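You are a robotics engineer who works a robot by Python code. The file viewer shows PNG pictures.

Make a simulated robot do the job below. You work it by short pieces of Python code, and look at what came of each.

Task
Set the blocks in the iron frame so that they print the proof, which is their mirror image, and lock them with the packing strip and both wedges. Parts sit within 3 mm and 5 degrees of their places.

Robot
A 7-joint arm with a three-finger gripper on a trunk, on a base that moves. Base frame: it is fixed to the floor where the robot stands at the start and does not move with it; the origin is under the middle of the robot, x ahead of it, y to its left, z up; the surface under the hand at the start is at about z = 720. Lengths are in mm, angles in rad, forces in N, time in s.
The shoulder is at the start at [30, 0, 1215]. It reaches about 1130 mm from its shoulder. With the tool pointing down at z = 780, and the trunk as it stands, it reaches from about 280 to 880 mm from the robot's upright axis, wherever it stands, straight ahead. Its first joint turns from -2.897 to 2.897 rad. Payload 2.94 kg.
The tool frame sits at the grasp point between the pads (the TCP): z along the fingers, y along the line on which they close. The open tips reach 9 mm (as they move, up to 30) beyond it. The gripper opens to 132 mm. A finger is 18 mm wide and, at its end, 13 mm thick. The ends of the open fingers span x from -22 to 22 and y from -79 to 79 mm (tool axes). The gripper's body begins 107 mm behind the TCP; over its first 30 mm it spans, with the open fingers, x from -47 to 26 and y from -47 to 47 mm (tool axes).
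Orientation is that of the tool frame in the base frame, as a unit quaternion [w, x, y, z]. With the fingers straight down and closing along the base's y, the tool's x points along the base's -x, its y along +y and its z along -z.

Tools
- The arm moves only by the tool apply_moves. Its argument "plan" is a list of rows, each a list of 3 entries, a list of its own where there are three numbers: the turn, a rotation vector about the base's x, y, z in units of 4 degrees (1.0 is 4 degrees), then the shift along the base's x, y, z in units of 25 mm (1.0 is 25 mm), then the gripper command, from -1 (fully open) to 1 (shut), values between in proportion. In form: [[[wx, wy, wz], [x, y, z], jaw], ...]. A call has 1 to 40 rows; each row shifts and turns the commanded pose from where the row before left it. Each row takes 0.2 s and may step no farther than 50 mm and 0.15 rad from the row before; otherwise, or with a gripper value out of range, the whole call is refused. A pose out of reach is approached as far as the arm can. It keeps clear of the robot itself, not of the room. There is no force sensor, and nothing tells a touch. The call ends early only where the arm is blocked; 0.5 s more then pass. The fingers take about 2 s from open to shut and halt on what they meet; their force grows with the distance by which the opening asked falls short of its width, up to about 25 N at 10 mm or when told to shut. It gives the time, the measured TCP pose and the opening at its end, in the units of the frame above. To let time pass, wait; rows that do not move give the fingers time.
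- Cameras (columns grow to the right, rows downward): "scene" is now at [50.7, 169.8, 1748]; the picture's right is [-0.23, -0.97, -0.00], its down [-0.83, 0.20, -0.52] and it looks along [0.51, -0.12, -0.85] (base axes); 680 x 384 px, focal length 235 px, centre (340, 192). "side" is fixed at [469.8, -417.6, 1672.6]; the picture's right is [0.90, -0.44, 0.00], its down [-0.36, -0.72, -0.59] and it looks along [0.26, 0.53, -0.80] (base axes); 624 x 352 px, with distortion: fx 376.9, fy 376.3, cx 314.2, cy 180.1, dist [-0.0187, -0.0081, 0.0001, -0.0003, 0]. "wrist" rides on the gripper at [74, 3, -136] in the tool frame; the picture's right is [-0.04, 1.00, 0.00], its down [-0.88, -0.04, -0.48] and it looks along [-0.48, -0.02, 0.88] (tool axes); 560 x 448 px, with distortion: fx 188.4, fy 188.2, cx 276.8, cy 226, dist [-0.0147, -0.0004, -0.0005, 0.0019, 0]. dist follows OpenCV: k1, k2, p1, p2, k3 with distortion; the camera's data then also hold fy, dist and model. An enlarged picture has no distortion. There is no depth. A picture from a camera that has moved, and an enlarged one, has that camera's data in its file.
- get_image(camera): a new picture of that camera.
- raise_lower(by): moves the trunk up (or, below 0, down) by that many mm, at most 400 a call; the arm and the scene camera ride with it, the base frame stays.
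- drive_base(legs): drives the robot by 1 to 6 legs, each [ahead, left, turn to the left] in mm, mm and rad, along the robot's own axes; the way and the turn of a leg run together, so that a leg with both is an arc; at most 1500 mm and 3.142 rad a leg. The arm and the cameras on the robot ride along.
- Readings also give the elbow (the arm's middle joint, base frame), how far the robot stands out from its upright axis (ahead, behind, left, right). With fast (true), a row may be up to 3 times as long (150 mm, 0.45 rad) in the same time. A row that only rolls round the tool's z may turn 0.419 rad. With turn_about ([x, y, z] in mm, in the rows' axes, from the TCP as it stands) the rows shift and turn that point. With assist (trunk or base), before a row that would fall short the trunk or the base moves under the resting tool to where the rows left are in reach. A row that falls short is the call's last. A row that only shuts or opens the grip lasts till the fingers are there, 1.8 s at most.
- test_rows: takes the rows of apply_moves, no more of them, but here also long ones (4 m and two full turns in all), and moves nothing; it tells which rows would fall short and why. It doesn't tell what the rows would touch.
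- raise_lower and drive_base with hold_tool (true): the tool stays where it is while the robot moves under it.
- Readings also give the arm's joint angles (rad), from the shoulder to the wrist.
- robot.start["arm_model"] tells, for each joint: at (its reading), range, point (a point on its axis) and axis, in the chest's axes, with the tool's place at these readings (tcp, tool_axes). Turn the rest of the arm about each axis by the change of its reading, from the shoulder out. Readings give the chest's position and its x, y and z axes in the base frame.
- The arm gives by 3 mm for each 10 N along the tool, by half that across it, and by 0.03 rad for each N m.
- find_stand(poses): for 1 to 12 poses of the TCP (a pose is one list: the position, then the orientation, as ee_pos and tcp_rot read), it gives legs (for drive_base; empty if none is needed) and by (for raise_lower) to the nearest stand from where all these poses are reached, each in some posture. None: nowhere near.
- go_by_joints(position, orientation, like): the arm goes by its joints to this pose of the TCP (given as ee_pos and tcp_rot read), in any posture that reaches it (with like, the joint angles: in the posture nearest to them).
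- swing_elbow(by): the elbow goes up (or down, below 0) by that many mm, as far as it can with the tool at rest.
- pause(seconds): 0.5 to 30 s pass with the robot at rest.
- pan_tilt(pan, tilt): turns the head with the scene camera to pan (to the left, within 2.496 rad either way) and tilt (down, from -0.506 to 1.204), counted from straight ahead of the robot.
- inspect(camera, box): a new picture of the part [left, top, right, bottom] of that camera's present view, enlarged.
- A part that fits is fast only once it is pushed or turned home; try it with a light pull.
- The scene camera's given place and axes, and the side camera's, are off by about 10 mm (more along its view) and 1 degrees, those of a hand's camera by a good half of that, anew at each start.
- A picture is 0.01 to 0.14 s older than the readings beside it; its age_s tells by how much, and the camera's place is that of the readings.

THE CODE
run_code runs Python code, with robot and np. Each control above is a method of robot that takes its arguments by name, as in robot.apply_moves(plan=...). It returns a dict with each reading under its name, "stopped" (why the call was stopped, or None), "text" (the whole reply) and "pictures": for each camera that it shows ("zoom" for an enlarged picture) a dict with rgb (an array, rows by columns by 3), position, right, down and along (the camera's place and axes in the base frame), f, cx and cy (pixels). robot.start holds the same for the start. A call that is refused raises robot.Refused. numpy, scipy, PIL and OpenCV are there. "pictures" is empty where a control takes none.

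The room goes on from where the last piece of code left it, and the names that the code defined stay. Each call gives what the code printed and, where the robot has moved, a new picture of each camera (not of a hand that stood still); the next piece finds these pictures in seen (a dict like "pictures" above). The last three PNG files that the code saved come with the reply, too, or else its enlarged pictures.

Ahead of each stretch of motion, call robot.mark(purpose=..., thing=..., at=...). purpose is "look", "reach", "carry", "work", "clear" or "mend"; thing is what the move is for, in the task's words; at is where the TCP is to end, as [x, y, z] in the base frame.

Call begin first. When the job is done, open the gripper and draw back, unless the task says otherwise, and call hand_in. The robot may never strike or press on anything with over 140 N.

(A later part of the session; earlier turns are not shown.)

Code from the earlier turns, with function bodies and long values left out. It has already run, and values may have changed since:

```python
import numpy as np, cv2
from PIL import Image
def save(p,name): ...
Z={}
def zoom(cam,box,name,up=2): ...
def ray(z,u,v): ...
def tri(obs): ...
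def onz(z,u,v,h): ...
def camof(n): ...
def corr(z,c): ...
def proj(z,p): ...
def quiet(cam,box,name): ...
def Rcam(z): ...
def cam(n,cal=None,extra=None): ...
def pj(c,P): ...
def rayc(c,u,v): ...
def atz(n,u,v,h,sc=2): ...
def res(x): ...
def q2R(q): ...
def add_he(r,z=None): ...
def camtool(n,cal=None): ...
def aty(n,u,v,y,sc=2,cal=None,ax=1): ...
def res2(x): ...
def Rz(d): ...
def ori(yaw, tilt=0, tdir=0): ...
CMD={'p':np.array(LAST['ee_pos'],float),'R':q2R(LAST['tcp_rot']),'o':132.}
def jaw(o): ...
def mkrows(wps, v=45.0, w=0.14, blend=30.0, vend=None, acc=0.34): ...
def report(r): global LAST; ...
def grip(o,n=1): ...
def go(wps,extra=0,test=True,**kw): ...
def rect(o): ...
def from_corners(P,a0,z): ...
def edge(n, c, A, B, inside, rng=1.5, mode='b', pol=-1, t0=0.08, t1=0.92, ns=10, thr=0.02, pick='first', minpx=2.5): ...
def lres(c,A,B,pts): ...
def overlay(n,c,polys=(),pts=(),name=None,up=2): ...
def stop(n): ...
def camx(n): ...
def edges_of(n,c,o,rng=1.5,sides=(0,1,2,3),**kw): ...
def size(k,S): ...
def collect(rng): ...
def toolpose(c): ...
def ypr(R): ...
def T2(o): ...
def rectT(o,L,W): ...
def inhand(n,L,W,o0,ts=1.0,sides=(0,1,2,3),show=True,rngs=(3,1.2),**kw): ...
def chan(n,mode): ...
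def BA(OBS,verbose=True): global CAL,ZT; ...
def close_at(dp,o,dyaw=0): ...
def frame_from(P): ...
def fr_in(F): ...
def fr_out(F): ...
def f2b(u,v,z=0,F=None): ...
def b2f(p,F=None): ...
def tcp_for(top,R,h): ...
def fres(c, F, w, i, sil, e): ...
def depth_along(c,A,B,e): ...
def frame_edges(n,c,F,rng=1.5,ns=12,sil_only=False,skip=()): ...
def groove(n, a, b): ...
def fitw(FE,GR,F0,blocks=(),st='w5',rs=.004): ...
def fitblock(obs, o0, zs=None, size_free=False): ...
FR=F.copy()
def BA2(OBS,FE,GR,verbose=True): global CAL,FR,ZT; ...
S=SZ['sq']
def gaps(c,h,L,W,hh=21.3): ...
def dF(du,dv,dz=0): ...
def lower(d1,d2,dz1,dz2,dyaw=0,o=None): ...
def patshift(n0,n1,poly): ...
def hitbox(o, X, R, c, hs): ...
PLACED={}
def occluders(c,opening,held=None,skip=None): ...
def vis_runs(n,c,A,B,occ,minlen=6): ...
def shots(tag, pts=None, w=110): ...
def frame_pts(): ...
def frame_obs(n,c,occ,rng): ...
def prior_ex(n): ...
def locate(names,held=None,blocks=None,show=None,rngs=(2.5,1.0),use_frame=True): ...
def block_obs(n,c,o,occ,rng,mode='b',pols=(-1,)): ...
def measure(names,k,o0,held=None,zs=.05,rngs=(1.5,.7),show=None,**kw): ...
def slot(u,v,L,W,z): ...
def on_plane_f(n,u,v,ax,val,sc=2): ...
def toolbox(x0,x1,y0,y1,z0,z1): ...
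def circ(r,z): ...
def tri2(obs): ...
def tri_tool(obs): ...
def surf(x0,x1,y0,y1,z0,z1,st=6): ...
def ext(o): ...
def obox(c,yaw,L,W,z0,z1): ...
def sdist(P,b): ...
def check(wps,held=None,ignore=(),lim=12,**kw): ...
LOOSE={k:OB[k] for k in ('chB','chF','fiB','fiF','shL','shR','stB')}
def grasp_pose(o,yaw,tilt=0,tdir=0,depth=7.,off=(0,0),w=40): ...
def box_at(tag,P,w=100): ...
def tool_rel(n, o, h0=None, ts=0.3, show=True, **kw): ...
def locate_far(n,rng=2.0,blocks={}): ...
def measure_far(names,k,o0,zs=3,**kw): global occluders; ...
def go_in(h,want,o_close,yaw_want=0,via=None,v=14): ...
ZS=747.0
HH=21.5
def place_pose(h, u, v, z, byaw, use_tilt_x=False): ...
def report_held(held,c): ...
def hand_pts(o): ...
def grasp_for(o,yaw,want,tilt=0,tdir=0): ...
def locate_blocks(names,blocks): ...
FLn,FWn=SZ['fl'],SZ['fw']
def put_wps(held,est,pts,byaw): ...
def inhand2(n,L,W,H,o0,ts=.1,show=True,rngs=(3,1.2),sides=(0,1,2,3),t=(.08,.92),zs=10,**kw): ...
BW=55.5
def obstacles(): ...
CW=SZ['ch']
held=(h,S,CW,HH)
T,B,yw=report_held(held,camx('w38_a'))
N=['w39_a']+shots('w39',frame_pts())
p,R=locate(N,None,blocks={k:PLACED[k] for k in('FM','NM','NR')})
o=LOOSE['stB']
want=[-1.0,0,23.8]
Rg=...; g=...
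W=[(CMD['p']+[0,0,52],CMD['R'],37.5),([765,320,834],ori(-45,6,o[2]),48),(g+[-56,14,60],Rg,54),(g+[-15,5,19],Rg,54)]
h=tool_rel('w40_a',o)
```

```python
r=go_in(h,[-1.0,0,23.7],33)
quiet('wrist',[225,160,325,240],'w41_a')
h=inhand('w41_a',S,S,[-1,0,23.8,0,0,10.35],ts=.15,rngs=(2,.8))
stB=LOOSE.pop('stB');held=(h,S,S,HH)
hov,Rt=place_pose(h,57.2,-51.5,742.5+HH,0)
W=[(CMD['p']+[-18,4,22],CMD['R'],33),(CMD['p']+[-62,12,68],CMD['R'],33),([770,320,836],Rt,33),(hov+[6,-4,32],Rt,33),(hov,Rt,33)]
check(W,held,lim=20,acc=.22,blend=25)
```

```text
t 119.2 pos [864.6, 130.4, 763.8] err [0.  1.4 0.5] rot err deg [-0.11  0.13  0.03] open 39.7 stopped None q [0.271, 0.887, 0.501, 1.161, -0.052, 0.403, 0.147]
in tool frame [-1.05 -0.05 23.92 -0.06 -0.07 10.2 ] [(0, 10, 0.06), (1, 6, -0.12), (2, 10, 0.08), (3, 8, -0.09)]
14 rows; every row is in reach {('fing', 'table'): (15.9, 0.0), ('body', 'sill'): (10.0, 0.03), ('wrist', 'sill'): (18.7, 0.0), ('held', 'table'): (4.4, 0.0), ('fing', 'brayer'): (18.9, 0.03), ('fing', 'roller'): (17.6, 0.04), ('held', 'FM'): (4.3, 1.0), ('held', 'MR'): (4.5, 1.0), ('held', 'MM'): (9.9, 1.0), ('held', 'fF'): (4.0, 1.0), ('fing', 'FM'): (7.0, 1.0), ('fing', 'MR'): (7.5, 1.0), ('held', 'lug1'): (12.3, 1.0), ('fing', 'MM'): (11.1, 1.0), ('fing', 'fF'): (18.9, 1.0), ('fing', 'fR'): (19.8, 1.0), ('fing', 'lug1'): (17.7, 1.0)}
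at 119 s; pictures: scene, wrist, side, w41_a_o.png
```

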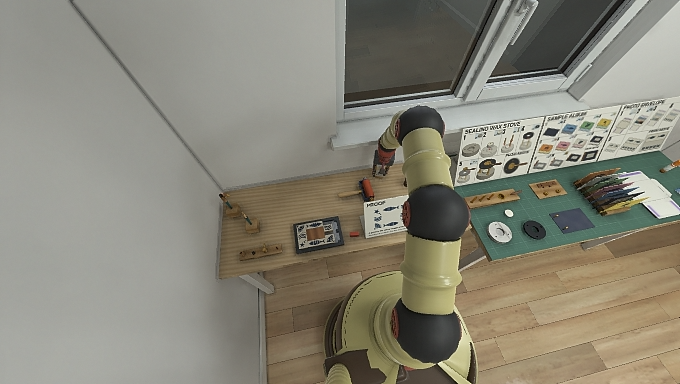

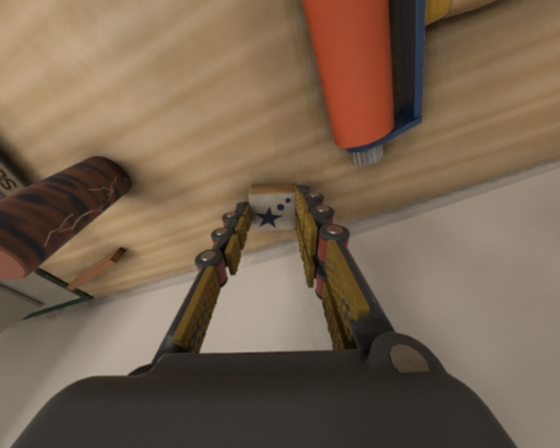

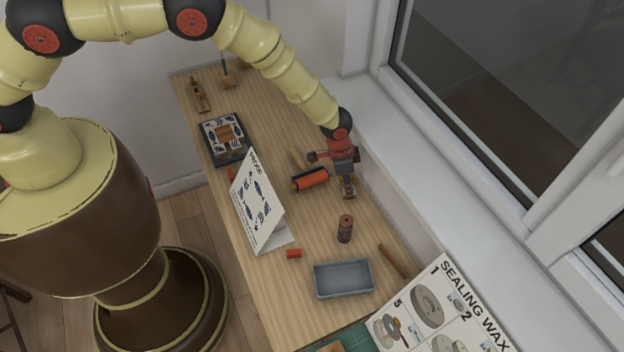

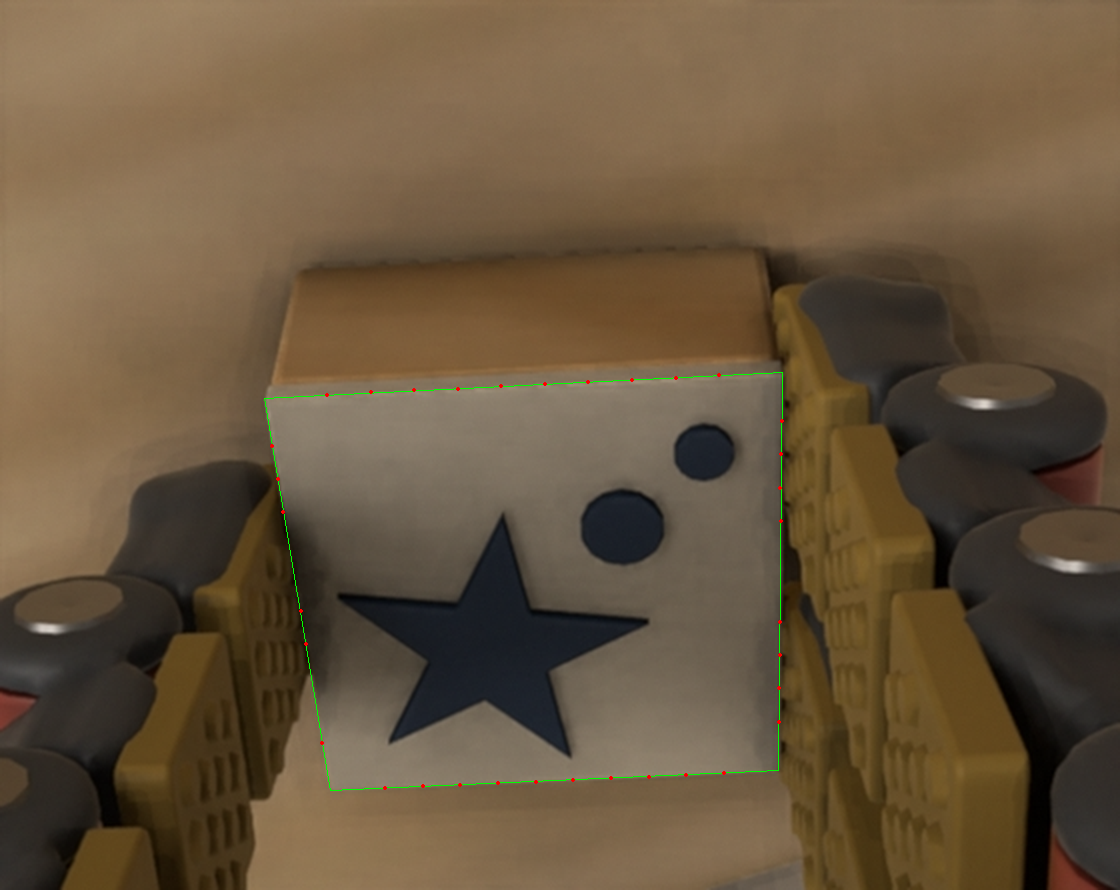

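```python
robot.mark(purpose='carry',thing='star block',at=list(place_pose(h,36,-48,756,0)[0]))
r=go(W,acc=.22,blend=25)
quiet('wrist',[225,160,325,240],'w42_a');d=patshift('w41_a','w42_a',rectT(h,S-3,S-3))
N=['w42_a']+shots('w42',frame_pts())
p,R=locate(N,held,blocks={k:PLACED[k] for k in('NL','NM','NR','FM','FL')})
T,B,yw=report_held(held,camx('w42_a'))
PLACED['MR']=measure(N,'MR',PLACED['MR'],held,zs=.02,pols=(-1,1),rngs=(1.,.5))
overlay('w42_a',camx('w42_a'),[rect(PLACED['MR']),rect(PLACED['FM']),fr_in(FR),fr_out(FR),np.array([f2b(*q) for q in B])])
```

```text
t 123.2 pos [655.4, 450.8, 785.9] err [-0.7  1.   0.3] rot err deg [-0.01  0.22  0.23] open 39.7 stopped None q [-0.276, 0.326, 0.991, 1.548, -0.442, 0.117, 0.733]
pattern shift px [[0.0, -0.1], [-0.5, -0.3], [-0.2, 0.0], [0.3, 0.2]] 0.987
tool-cmd [-0.97  1.56  0.44] rot deg [0.12 0.42 0.23] sd [0.08 0.08 0.05]
   [('1', 'o1', 12, -0.0), ('2', 'o0', 14, -0.2), ('2', 'o3', 14, 0.4), ('3', 'o1', 10, 0.3), ('4', 'o2', 6, 2.8), ('4', 'o3', 10, 0.3), ('6', 'o0', 14, 0.1), ('6', 'o3', 4, 0.5), ('7', 'o1', 14, -0.0), ('8', 'o3', 11, 0.5)] [('2', 'g3', -0.7), ('3', 'g1', -0.3), ('4', 'g3', 0.6), ('6', 'g3', -0.7)] [('a', 'b2', 0.5), ('1', 'b2', 0.3), ('2', 'b0', -1.1), ('2', 'b2', 0.9), ('2', 'b3', -0.1), ('2', 'b0', 0.1), ('2', 'b1', -0.9), ('2', 'b2', -0.5), ('2', 'b3', 0.6), ('3', 'b1', 0.3), ('3', 'b2', -0.6), ('4', 'b1', -1.8), ('4', 'b2', -0.0), ('4', 'b3', 1.1), ('5', 'b0', 0.0), ('5', 'b1', 0.4), ('5', 'b2', 0.1), ('5', 'b3', -0.1), ('6', 'b0', -1.2), ('6', 'b3', -0.2), ('6', 'b0', -0.1), ('6', 'b1', -0.7), ('7', 'b0', -0.1), ('8', 'b0', -0.1), ('8', 'b3', 0.9)]
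held bottom u 36.54..76.22 v -70.26..-30.58 z 740.90..741.31 | top u 36.70..76.38 v -70.33..-30.65 z 762.60 | yaw 0.23 centre [ 56.38 -50.42 741.1 ]
  tips [[34.8, -30.6, 752.8], [78.2, -30.5, 760.2], [47.7, -70.3, 754.9], [65.5, -70.3, 758.0]]
MR [620.96 454.27  -1.2   31.57  39.52 746.7 ] u 1.39..33.05 v -68.21..-28.62 yaw 0.13 [('a', 0, 11, -0.2), ('a', 1, 5, -0.2), ('a', 3, 5, -0.5), ('1', 0, 11, -0.1), ('1', 1, 9, -0.3), ('1', 2, 11, 0.0), ('1', 3, 8, -0.3), ('7', 0, 11, 0.1), ('7', 1, 9, -0.2), ('7', 2, 11, -0.1)]
at 123 s; pictures: scene, wrist, side, w42_a_o.png
```

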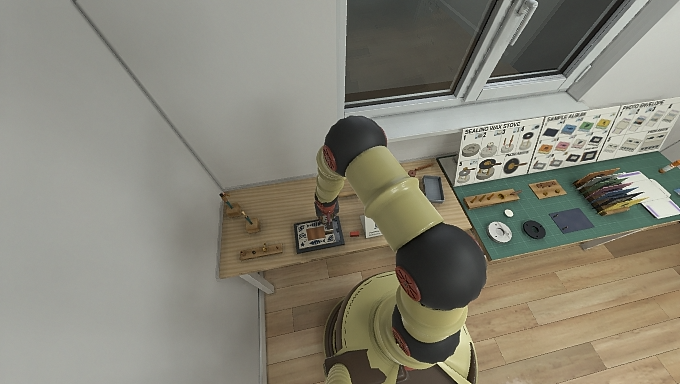

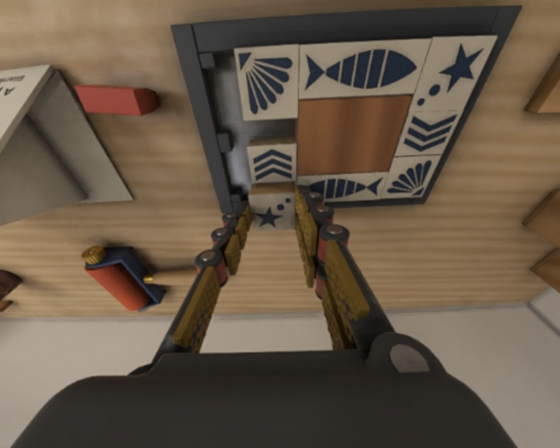

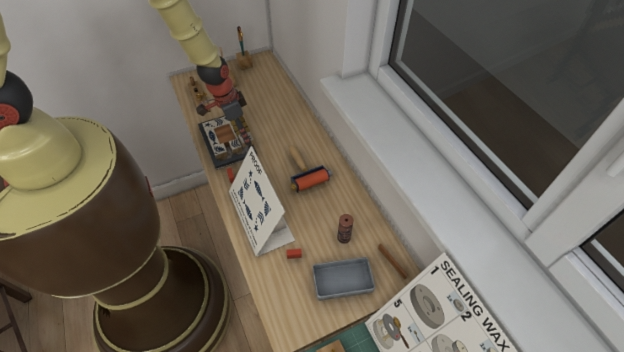

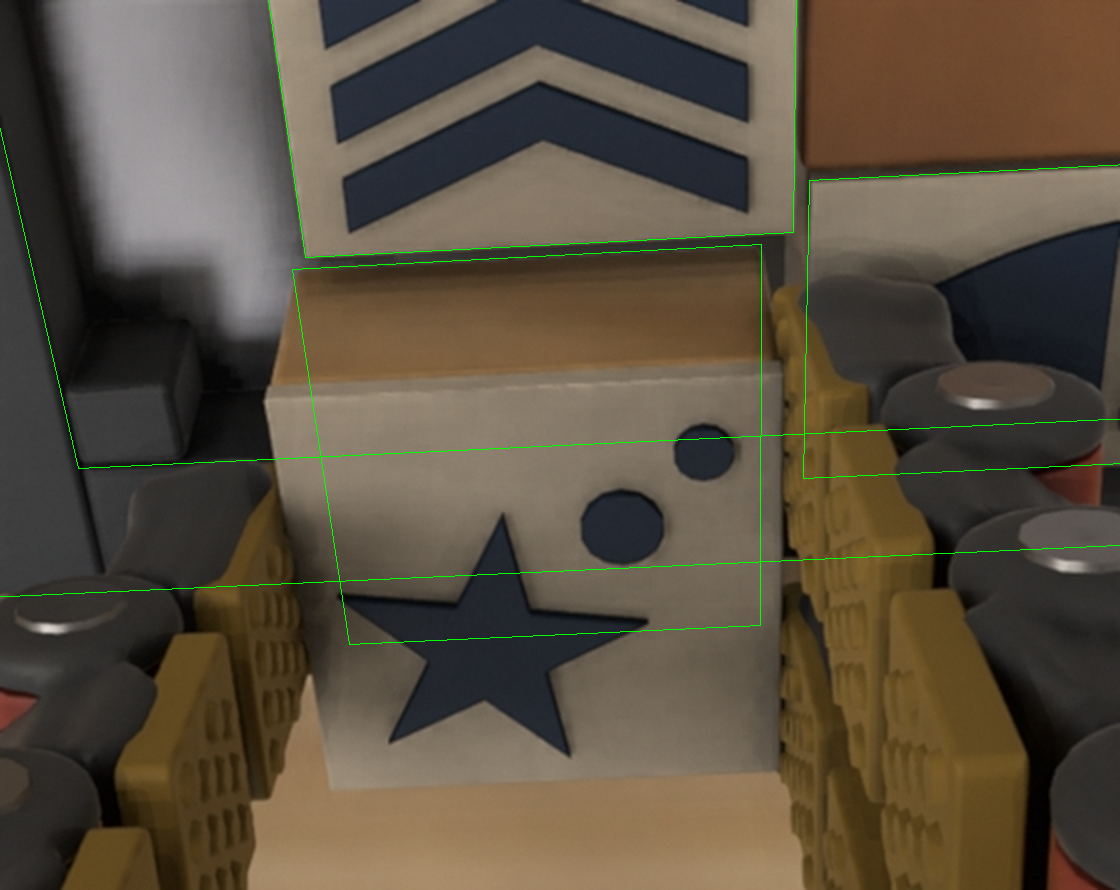

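```python
W=put_wps(held,(p,R),[(53.5,-49.4,741.0),(35.4,-49.2,740.8)],0)
r=go(W,v=4.5,w=.02,blend=2,acc=.5)
quiet('wrist',[225,160,325,240],'w43_a');d=patshift('w41_a','w43_a',rectT(h,S-3,S-3))
PLACED['MR']=slot(-.3,-48.4,CW,S,ZS)
N=['w43_a']+shots('w43',frame_pts())
p,R=locate(N,held,blocks={k:PLACED[k] for k in('NL','NM','FM','FL')})
T,B,yw=report_held(held,camx('w43_a'))
for k in('MR','NR'): PLACED[k]=measure(N,k,PLACED[k],held,zs=.02,pols=(-1,1),rngs=(1.2,.5))
overlay('w43_a',camx('w43_a'),[rect(PLACED['MR']),rect(PLACED['FM']),fr_in(FR),fr_out(FR),np.array([f2b(*q) for q in B])])
```

```text
t 124.9 pos [634.2, 453.6, 784.6] err [-0.6  1.9 -0.6] rot err deg [-0.01  0.06 -0.13] open 39.7 stopped None q [-0.298, 0.211, 1.143, 1.504, -0.529, 0.122, 0.85]
pattern shift px [[0.0, -0.1], [-0.6, -0.3], [-0.1, 0.0], [0.4, 0.2]] 0.987
tool-cmd [-1.02  1.3   0.74] rot deg [-0.01  0.24 -0.07] sd [0.07 0.13 0.06]
   [('1', 'o1', 8, -0.1), ('2', 'o0', 14, -0.1), ('2', 'o3', 14, 0.3), ('3', 'o1', 9, 0.1), ('3', 'o2', 12, 2.3), ('4', 'o3', 13, 0.2), ('6', 'o0', 14, 0.2), ('6', 'o3', 4, 0.6), ('7', 'o1', 14, -0.0), ('8', 'o3', 11, 0.3)] [('3', 'g1', -0.1), ('4', 'g3', 0.4)] [('2', 'b0', -0.9), ('2', 'b2', 0.8), ('2', 'b3', -0.3), ('2', 'b0', 0.2), ('2', 'b1', -0.5), ('2', 'b2', -0.6), ('2', 'b3', 0.5), ('4', 'b1', -1.3), ('4', 'b2', -0.0), ('4', 'b3', 0.9), ('5', 'b0', -0.2), ('5', 'b1', 0.9), ('5', 'b2', -0.0), ('6', 'b0', -1.2), ('6', 'b3', -0.5), ('6', 'b0', -0.1), ('6', 'b1', -0.3), ('8', 'b0', 0.1)]
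held bottom u 15.63..55.36 v -69.45..-29.73 z 741.02..741.22 | top u 15.57..55.29 v -69.40..-29.68 z 762.62 | yaw -0.30 centre [ 35.5  -49.59 741.12]
  tips [[14.0, -29.5, 752.4], [57.3, -29.8, 760.4], [26.5, -69.3, 754.9], [44.2, -69.4, 758.2]]
MR [603.65 455.07  -1.6   31.57  39.52 747.  ] u -15.99..15.77 v -67.85..-28.18 yaw -0.27 [('a', 1, 7, -0.2), ('a', 3, 6, -0.3), ('1', 1, 9, -0.2), ('1', 2, 11, -0.1), ('1', 3, 9, -0.1), ('7', 1, 9, -0.2), ('7', 2, 11, -0.2), ('7', 3, 9, -0.2)]
NR [567.04 455.98  -1.33  39.52  39.52 747.01] u -56.49..-16.97 v -67.71..-28.19 yaw 0.00 [('1', 0, 11, -0.3), ('3', 1, 8, -0.1), ('3', 2, 4, -0.6), ('5', 3, 11, -0.0), ('7', 0, 11, -0.2)]
at 125 s; pictures: scene, wrist, side, w43_a_o.png
```

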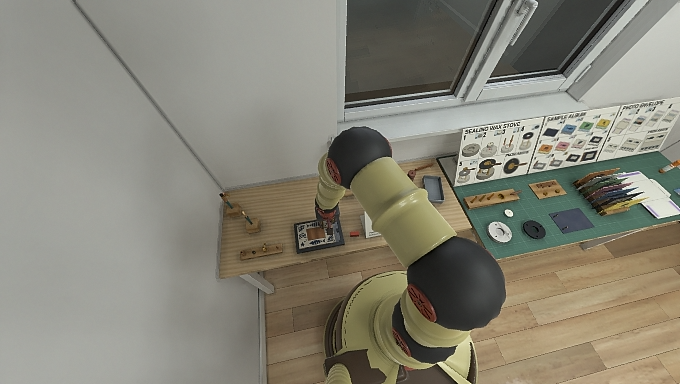

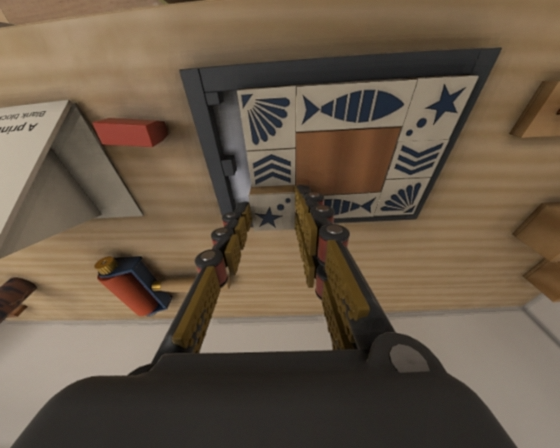

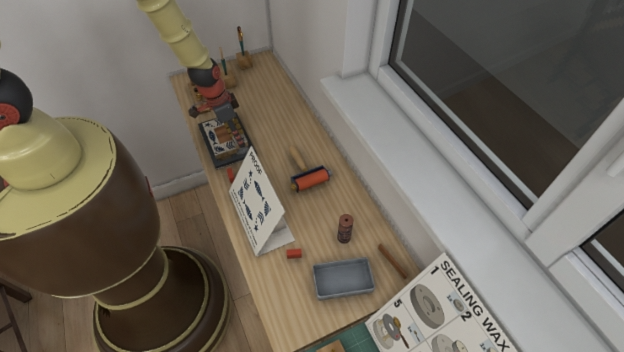

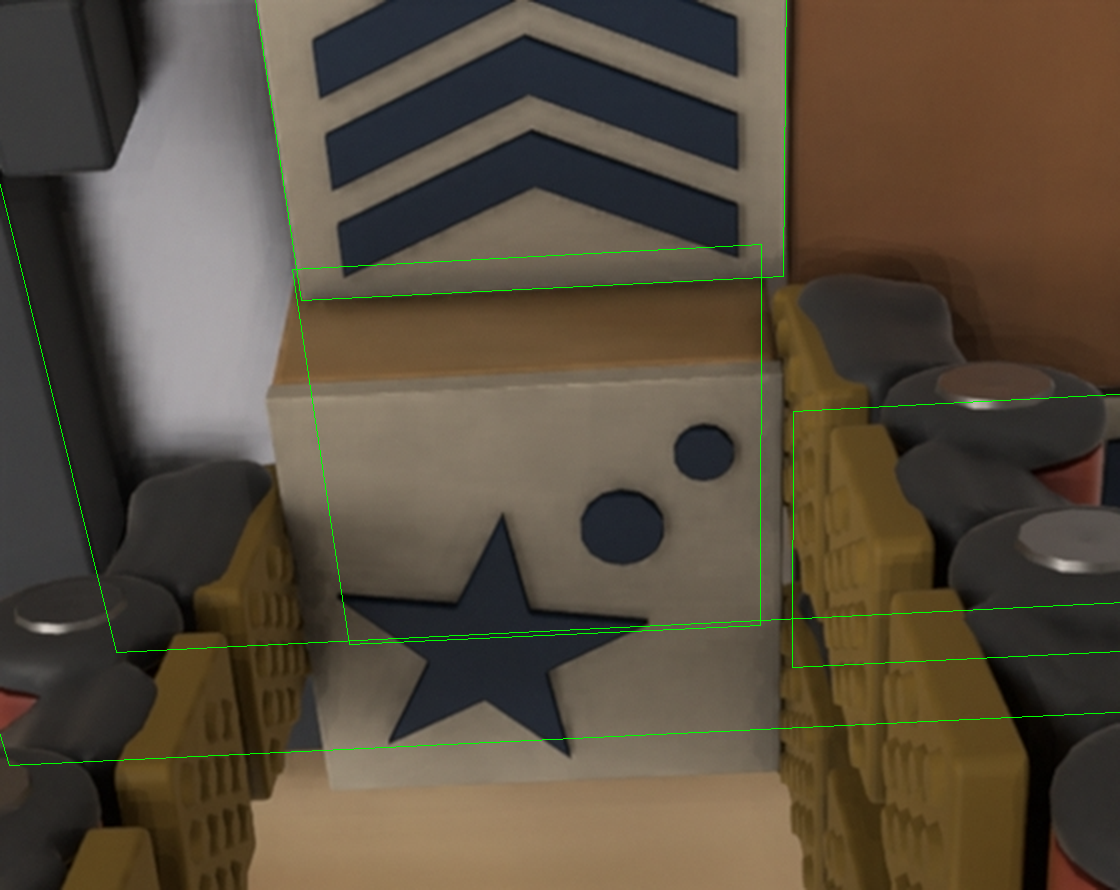

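```python
W=put_wps(held,(p,R),[(35.4,-48.2,735.5)],0)
r=go(W,v=3,w=.02,acc=.5)
quiet('wrist',[225,160,325,240],'w44_a');d=patshift('w41_a','w44_a',rectT(h,S-3,S-3))
assert np.abs(d).max()<2.5
robot.mark(purpose='clear',thing='star block',at=list(CMD['p']))
r=grip(47)
PLACED['FR']=slot(35.7,-48.2,S,S,ZS)
quiet('wrist',[225,160,325,240],'w45_a');N=['w45_a']+shots('w45',frame_pts())
p,R=locate(N,None,blocks={k:PLACED[k] for k in('NL','NM','FM','FL')})
PLACED['FR']=measure(N,'FR',PLACED['FR'],None,zs=2,pols=(-1,1),rngs=(2,.6),show='w45_a')
```

```text
t 125.8 pos [634.0, 454.0, 781.1] err [-0.9  1.   1.5] rot err deg [-0.08  0.    0.27] open 39.7 stopped None q [-0.3, 0.223, 1.141, 1.499, -0.529, 0.117, 0.841]
pattern shift px [[-0.0, -0.1], [-0.6, -0.3], [-0.1, 0.0], [0.4, 0.2]] 0.987
t 126.6 pos [634.4, 454.2, 781.6] err [-0.5  1.2  2. ] rot err deg [0.04 0.11 0.16] open 47.2 stopped None q [-0.298, 0.232, 1.131, 1.504, -0.52, 0.113, 0.833]
tool-cmd [-1.45  1.35  1.5 ] rot deg [0.08 0.27 0.16] sd [0.06 0.1  0.04]
   [('a', 'o0', 13, 0.0), ('1', 'o0', 13, 0.0), ('1', 'o1', 7, 0.0), ('2', 'o0', 13, 0.1), ('2', 'o3', 14, 0.2), ('3', 'o1', 12, -0.0), ('4', 'o2', 8, 2.1), ('4', 'o3', 12, 0.2), ('6', 'o0', 13, 0.4), ('6', 'o3', 4, 0.3), ('7', 'o1', 14, 0.0), ('8', 'o3', 11, 0.2)] [('3', 'g1', 0.1), ('4', 'g3', 0.5)] [('a', 'b1', 0.4), ('1', 'b1', 0.3), ('2', 'b0', -0.9), ('2', 'b2', 0.7), ('2', 'b3', -0.0), ('2', 'b0', 0.1), ('2', 'b1', -0.8), ('2', 'b2', -0.5), ('2', 'b3', 0.7), ('4', 'b2', -0.3), ('4', 'b3', -0.0), ('5', 'b0', -0.1), ('5', 'b1', 0.6), ('5', 'b2', -0.1), ('6', 'b0', -1.3), ('6', 'b3', -0.1), ('6', 'b0', -0.3), ('6', 'b1', -0.7), ('6', 'b3', 0.8), ('7', 'b1', 0.0), ('8', 'b0', 0.0), ('8', 'b3', -0.2)]
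FR [639.13 453.63  -1.28  39.52  39.52 746.5 ] u 15.62..55.17 v -68.40..-28.85 yaw 0.05 [('a', 0, 11, -0.4), ('a', 1, 5, 0.2), ('a', 2, 11, -0.3), ('a', 3, 9, -0.1), ('1', 0, 11, -0.4), ('1', 1, 5, 0.1), ('1', 2, 11, -0.2), ('1', 3, 9, -0.0), ('7', 0, 11, -0.2), ('7', 1, 5, 0.1), ('7', 2, 11, -0.4), ('7', 3, 9, 0.0)]
at 127 s; pictures: scene, wrist, side, w45_a_o.png
```

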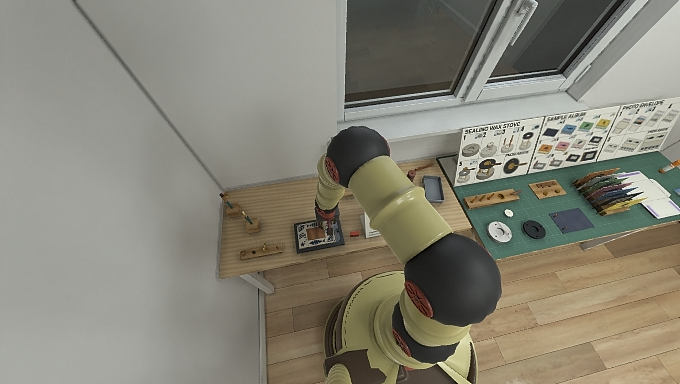

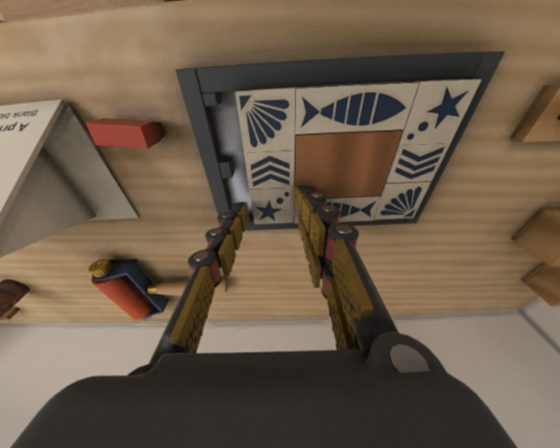

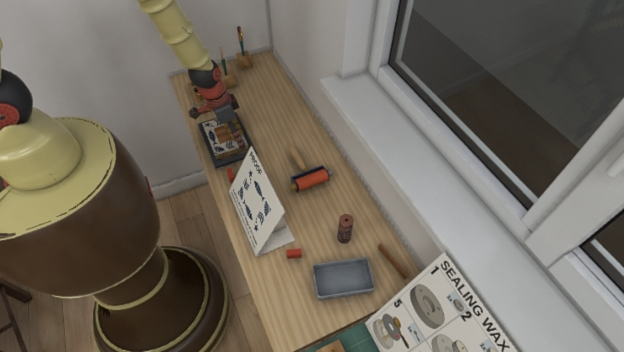

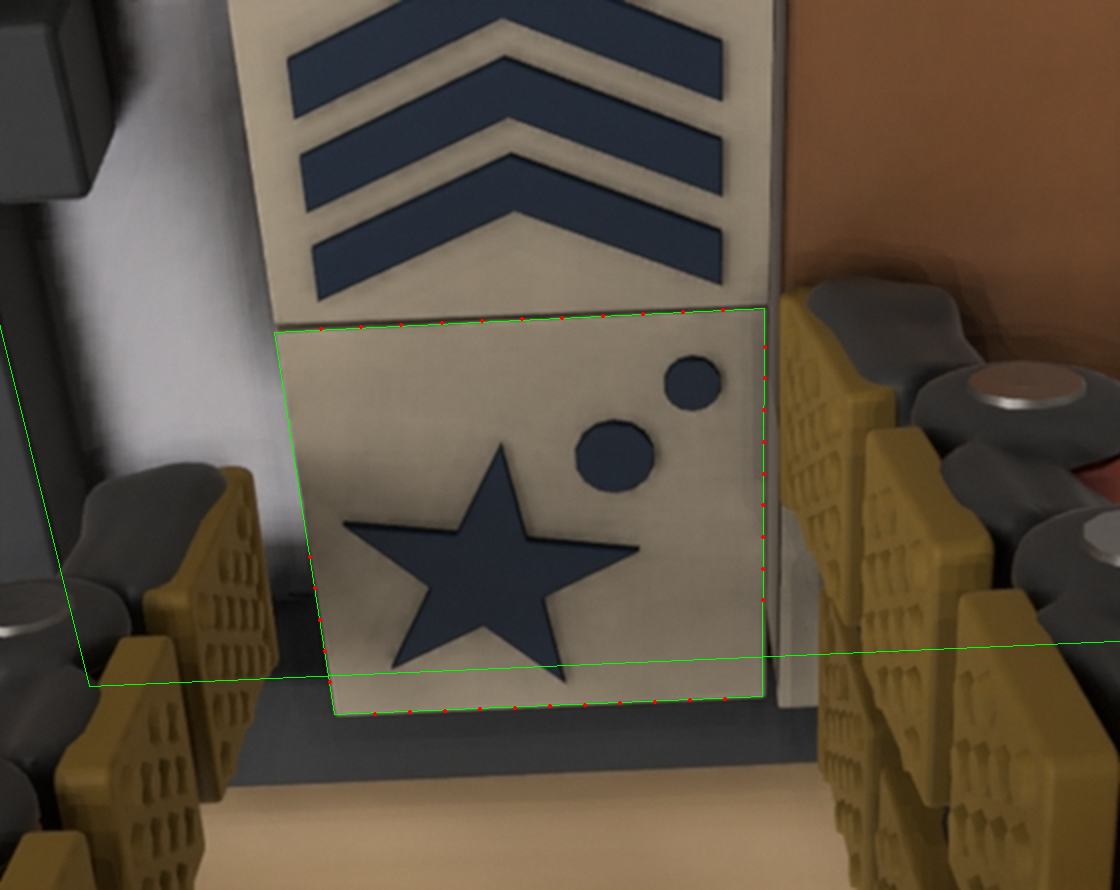

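```python
PLACED['FR'][5]=ZS
for zt in (739.5,):
    a=atz('w40_b',853,754,zt);b=atz('w40_b',889,771,zt);print('strip top end',a,b,np.linalg.norm(a-b))
    a=atz('w40_b',915,680,719.5);b=atz('w40_b',943,696,719.5);print('strip bottom end',a,b,np.linalg.norm(a-b))
    P=[atz('d_strip',u,v,zt) for u,v in [(576,150),(551,166),(858,526),(883,509)]];print(from_corners(P,7,zt).round(2))
print(tri2([('w40_b',889,771),('d_strip',576,150),('w1_b',153,742)]),tri2([('w40_b',853,754),('d_strip',551,166)]))
for zt in (748.5,749.5,750.5):
    print('wL',zt,from_corners([atz('w33_w',u,v,zt) for u,v in [(439,69),(687,94),(642,830),(423,809)]],-8,zt).round(2),'wR',from_corners([atz('w17_f',u,v,zt) for u,v in [(132,336),(642,388),(678,518),(186,468)]],-20,zt).round(2))
print(tri2([('w17_f',642,388),('w1_a',983,696),('w2_c',707,806)]),tri2([('w17_f',132,336),('w1_a',1032,544),('w2_c',833,618)]))
print(tri2([('w33_w',439,69),('w35_w',328,27)]))
for n in ('w17_c','w12_b','w36_b'): Image.fromarray(Z[n]['rgb']).resize((1120,890),Image.LANCZOS).save(n+'.png')
```

```text
strip top end [850.25621585 -70.74013053 739.5       ] [857.12584028 -68.60538677 739.5       ] 7.1936687923565215
strip bottom end [849.84616562 -68.4067954  719.5       ] [856.01123535 -67.02534586 719.5       ] 6.317949640254667
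[ 860.92 -124.16    7.09    7.78  111.18  739.5 ]
[857.44126743 -68.80895635 739.48252379] [849.86314601 -69.71095784 740.14997999]
wL 748.5 [565.44 344.45  -8.63  15.61  39.19 748.5 ] wR [633.25  11.87 -20.72  39.55  15.46 748.5 ]
wL 749.5 [565.41 344.63  -8.63  15.52  38.97 749.5 ] wR [634.57  12.48 -20.72  39.3   15.36 749.5 ]
wL 750.5 [565.38 344.8   -8.63  15.44  38.75 750.5 ] wR [635.9   13.09 -20.72  39.05  15.26 750.5 ]
[652.64042583  11.95652362 747.9484718 ] [615.76832758  25.40838071 748.10175778]
[571.07543017 323.64607339 747.9679636 ]
at 127 s; pictures: w17_c.png, w12_b.png, w36_b.png
```

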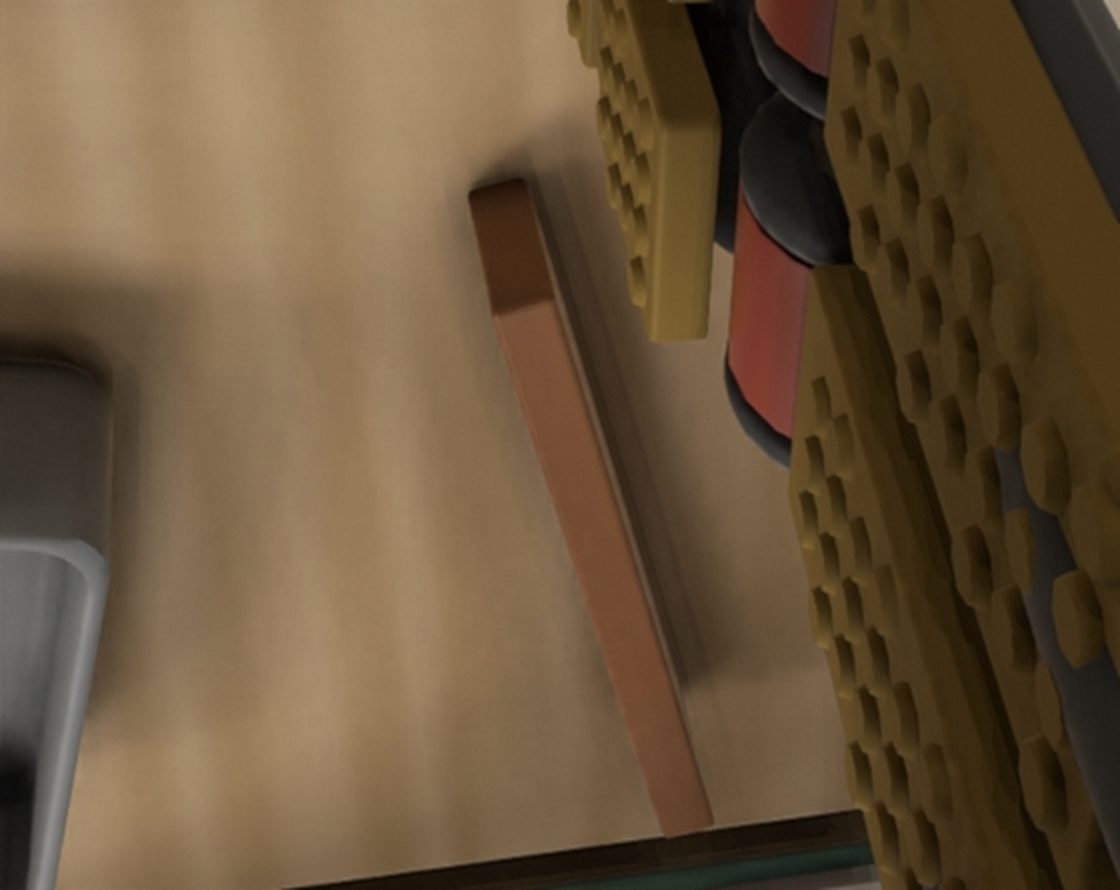

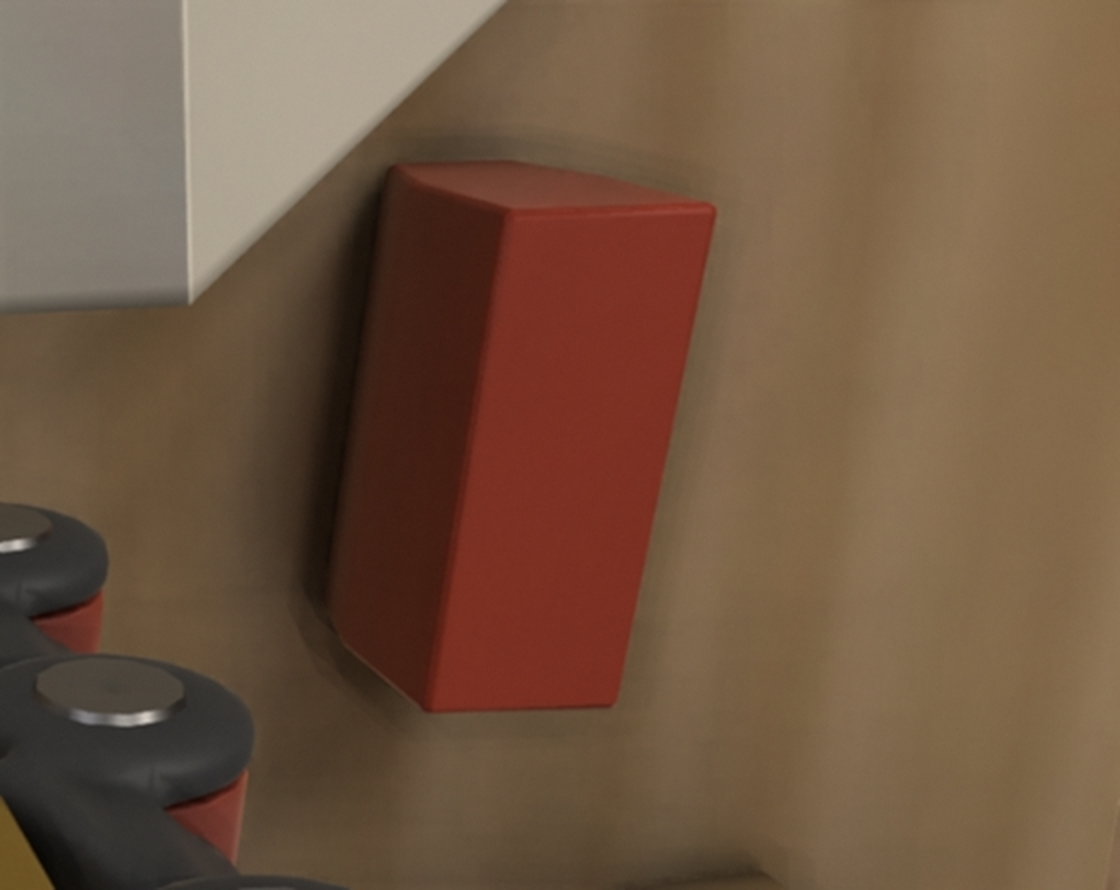

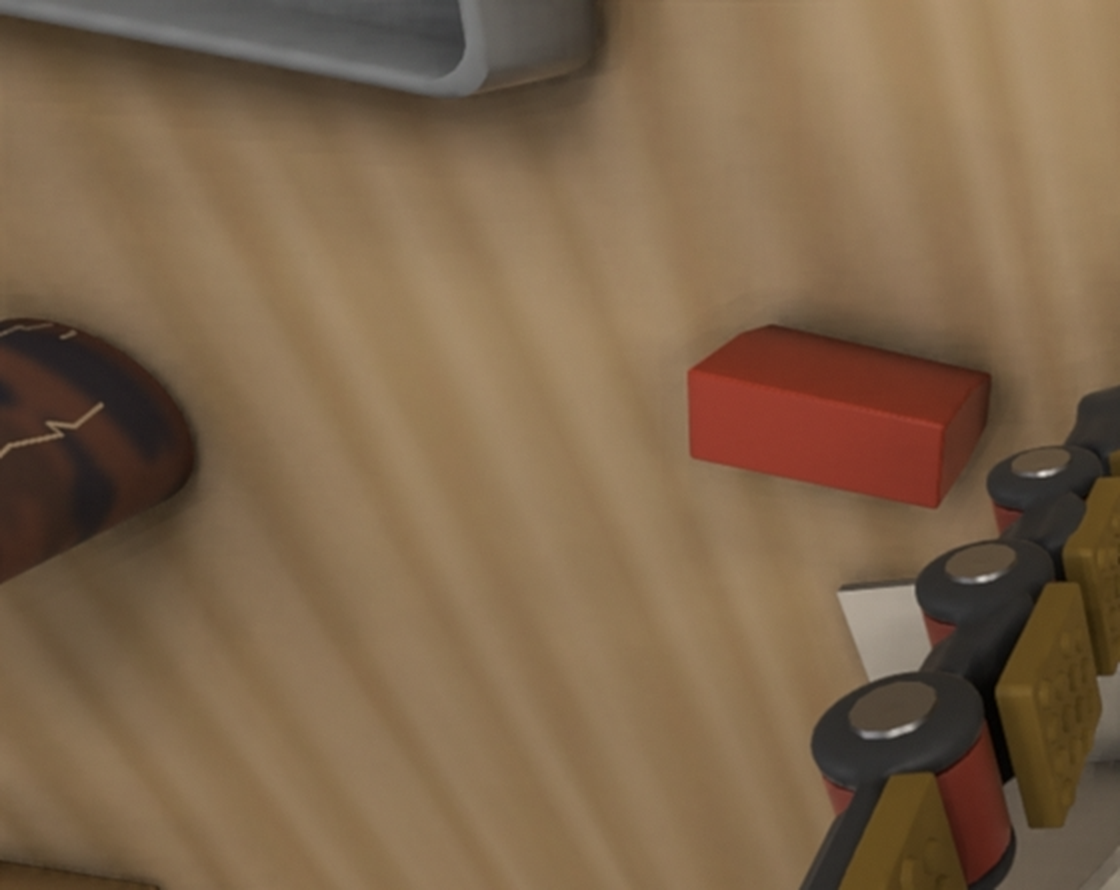

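```python
o=LOOSE['strip']=np.array([860.9,-124.2,7.1,7.6,111.4,739.5])
LOOSE['wL']=np.array([565.45,344.4,-8.63,15.6,39.6,748.]);LOOSE['wR']=np.array([632.6,11.6,-20.7,39.6,15.6,748.])
want=[0,-.4,21.9]
for t in (8,10):
    g,Rg=grasp_for(o,o[2]-90,want,t,o[2]);print(g)
    W=[(CMD['p']+[0,0,42],CMD['R'],47),([745,350,870],ori(-30,8,0),42),([790,60,885],Rg,38),([808,-95,865],Rg,38),(g+[-36,0,48],Rg,38),(g+[-11,0,16],Rg,38)]
    check(W+[(g,Rg,38)],lim=25,acc=.25,blend=30)
```

```text
[ 858.76855036 -125.12776438  759.44253995]
21 rows; every row is in reach {('fing', 'FM'): (9.0, 0.0), ('fing', 'MM'): (7.8, 0.0), ('fing', 'MR'): (7.2, 0.0), ('fing', 'FR'): (7.5, 0.0), ('fing', 'fF'): (22.4, 0.0), ('fing', 'fR'): (19.0, 0.0), ('fing', 'lug1'): (21.0, 0.0), ('fing', 'sleeve'): (21.9, 0.74), ('body', 'sill'): (4.1, 0.98), ('fing', 'tray'): (16.8, 0.95), ('fing', 'strip'): (11.1, 0.98), ('wrist', 'sill'): (10.2, 1.0), ('fing', 'table'): (7.6, 1.0)}
[ 858.01716822 -125.22135397  759.33674906]
21 rows; every row is in reach {('fing', 'FM'): (9.0, 0.0), ('fing', 'MM'): (7.8, 0.0), ('fing', 'MR'): (7.2, 0.0), ('fing', 'FR'): (7.5, 0.0), ('fing', 'fF'): (22.4, 0.0), ('fing', 'fR'): (19.0, 0.0), ('fing', 'lug1'): (21.0, 0.0), ('fing', 'sleeve'): (21.0, 0.74), ('fing', 'tray'): (15.9, 0.98), ('body', 'sill'): (8.4, 0.98), ('fing', 'strip'): (11.5, 0.98), ('fing', 'table'): (6.5, 1.0), ('wrist', 'sill'): (17.3, 1.0)}
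at 127 s; pictures: scene, wrist, side
```

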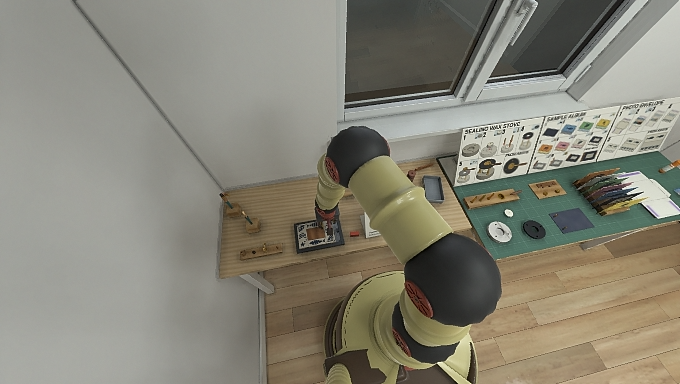

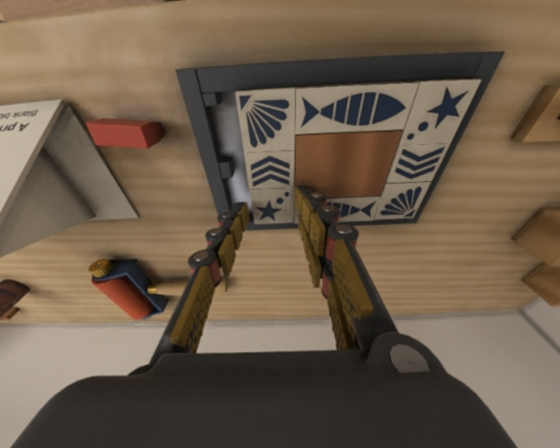

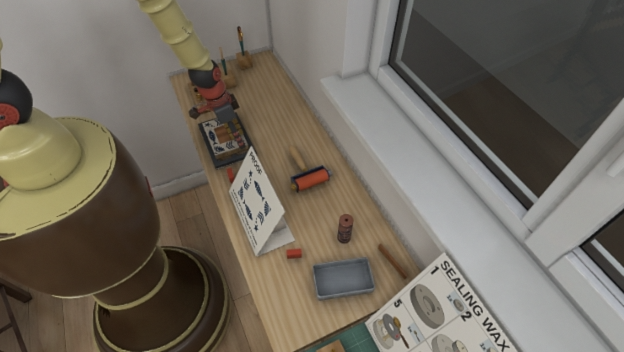

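```python
W=[(CMD['p']+[0,0,42],CMD['R'],47),([745,350,872],ori(-30,8,0),42),([790,60,890],Rg,38),([808,-100,868],Rg,38),(g+[-38,0,46],Rg,38),(g+[-11,0,15],Rg,38)]
check(W+[(g,Rg,38)],lim=25,acc=.25,blend=30)
robot.mark(purpose='reach',thing='packing strip',at=list(g))
r=go(W,acc=.25,blend=30)
quiet('wrist',box_at('w46',rect(o),170),'w46_a')
c=cam('w46_a',None,prior_ex('w46_a'));overlay('w46_a',c,[rect(o),rect(o)-[0,0,20]])
zoom('side',[330,130,470,290],'d46_a')
quiet('scene',[280,205,393,269],'s46_a');quiet('side',[175,100,279,159],'d46_b')
```

```text
21 rows; every row is in reach {('fing', 'FM'): (9.0, 0.0), ('fing', 'MM'): (7.9, 0.0), ('fing', 'MR'): (7.2, 0.0), ('fing', 'FR'): (7.6, 0.0), ('fing', 'fF'): (22.5, 0.0), ('fing', 'fR'): (19.0, 0.0), ('fing', 'lug1'): (21.0, 0.0), ('fing', 'tray'): (15.0, 0.95), ('body', 'sill'): (8.7, 0.98), ('fing', 'strip'): (11.1, 0.98), ('fing', 'table'): (6.5, 1.0), ('wrist', 'sill'): (17.3, 1.0)}
t 131.7 pos [846.4, -124.2, 774.6] err [-0.6  1.   0.3] rot err deg [ 0.19  0.1  -0.01] open 37.6 stopped None q [0.63, 1.143, 0.351, 0.778, 0.178, 0.744, 0.695]
d46_a (350, 624, 3) 819.2 124.4 109.5
at 132 s; pictures: scene, wrist, side, w46_a_o.png, d46_a.png
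```

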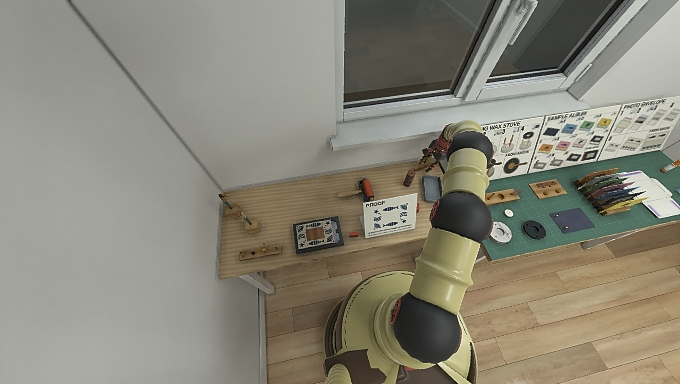

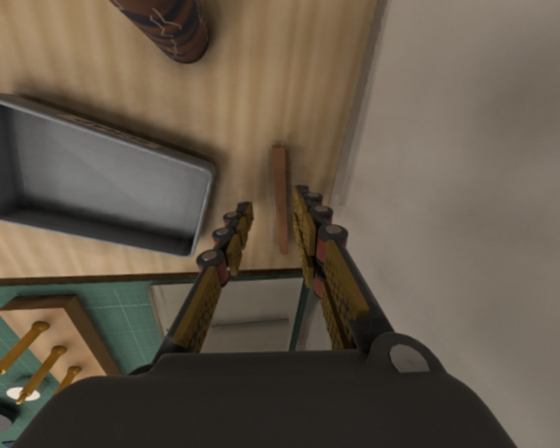

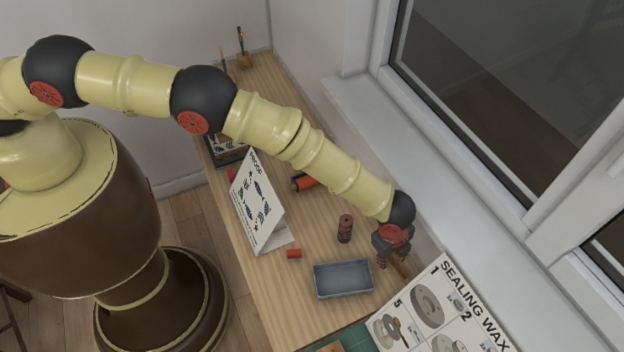

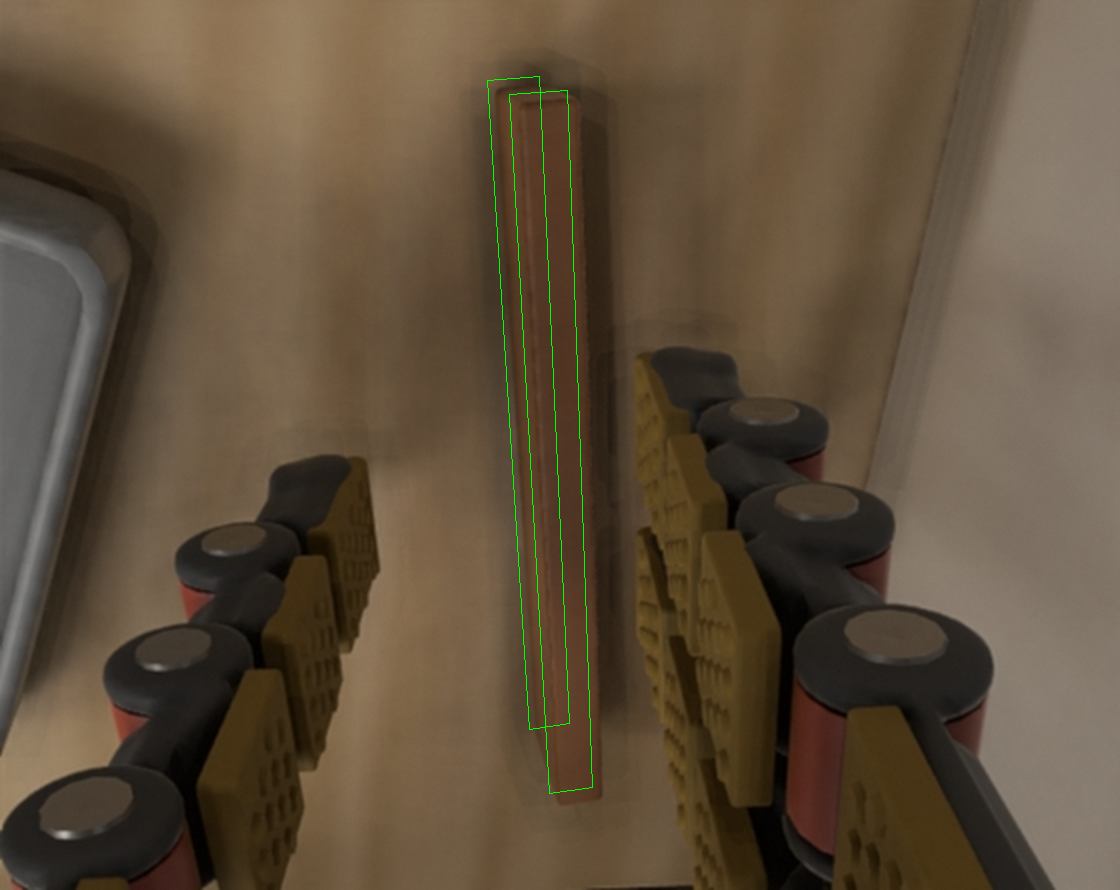

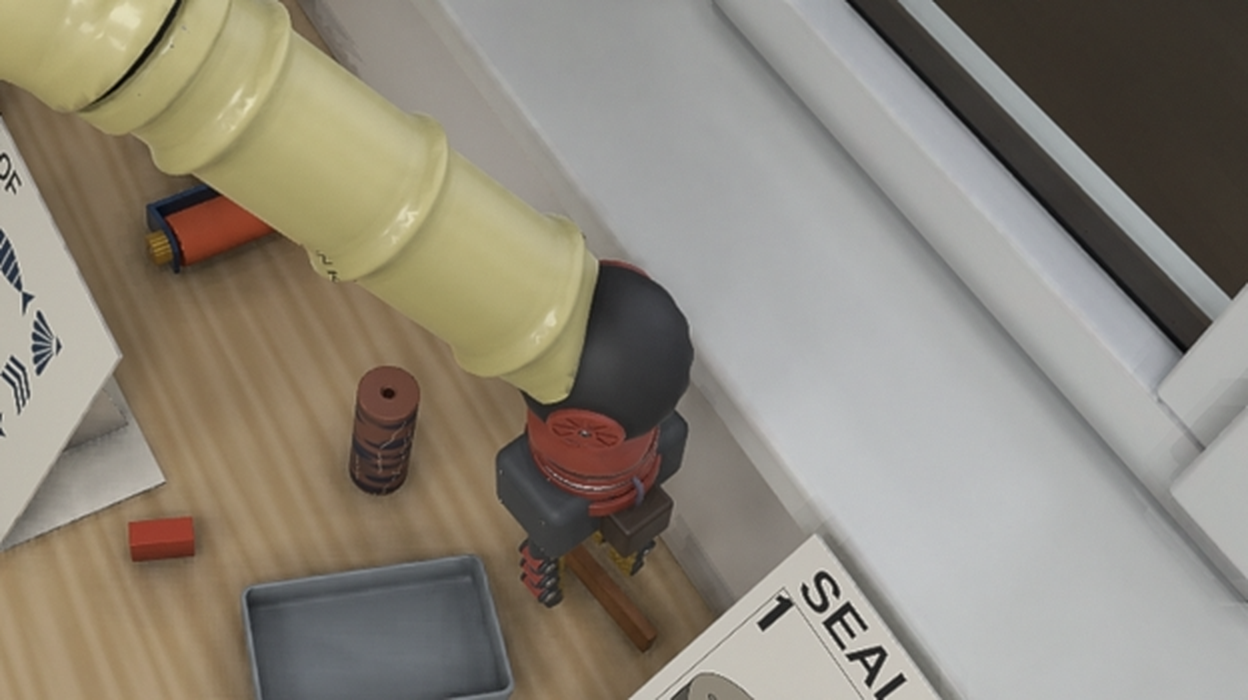

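```python
zoom('wrist',[232,125,326,200],'w46_b');zoom('wrist',[236,195,330,270],'w46_c')
Image.fromarray(Z['s46_a']['rgb']).resize((1360,768),Image.LANCZOS).save('s46_a.png')
```

```text
w46_b (445, 560, 3) 1110.8 267.8 599.0
w46_c (445, 560, 3) 1114.7 243.5 184.0
at 132 s; pictures: w46_b.png, w46_c.png, s46_a.png
```

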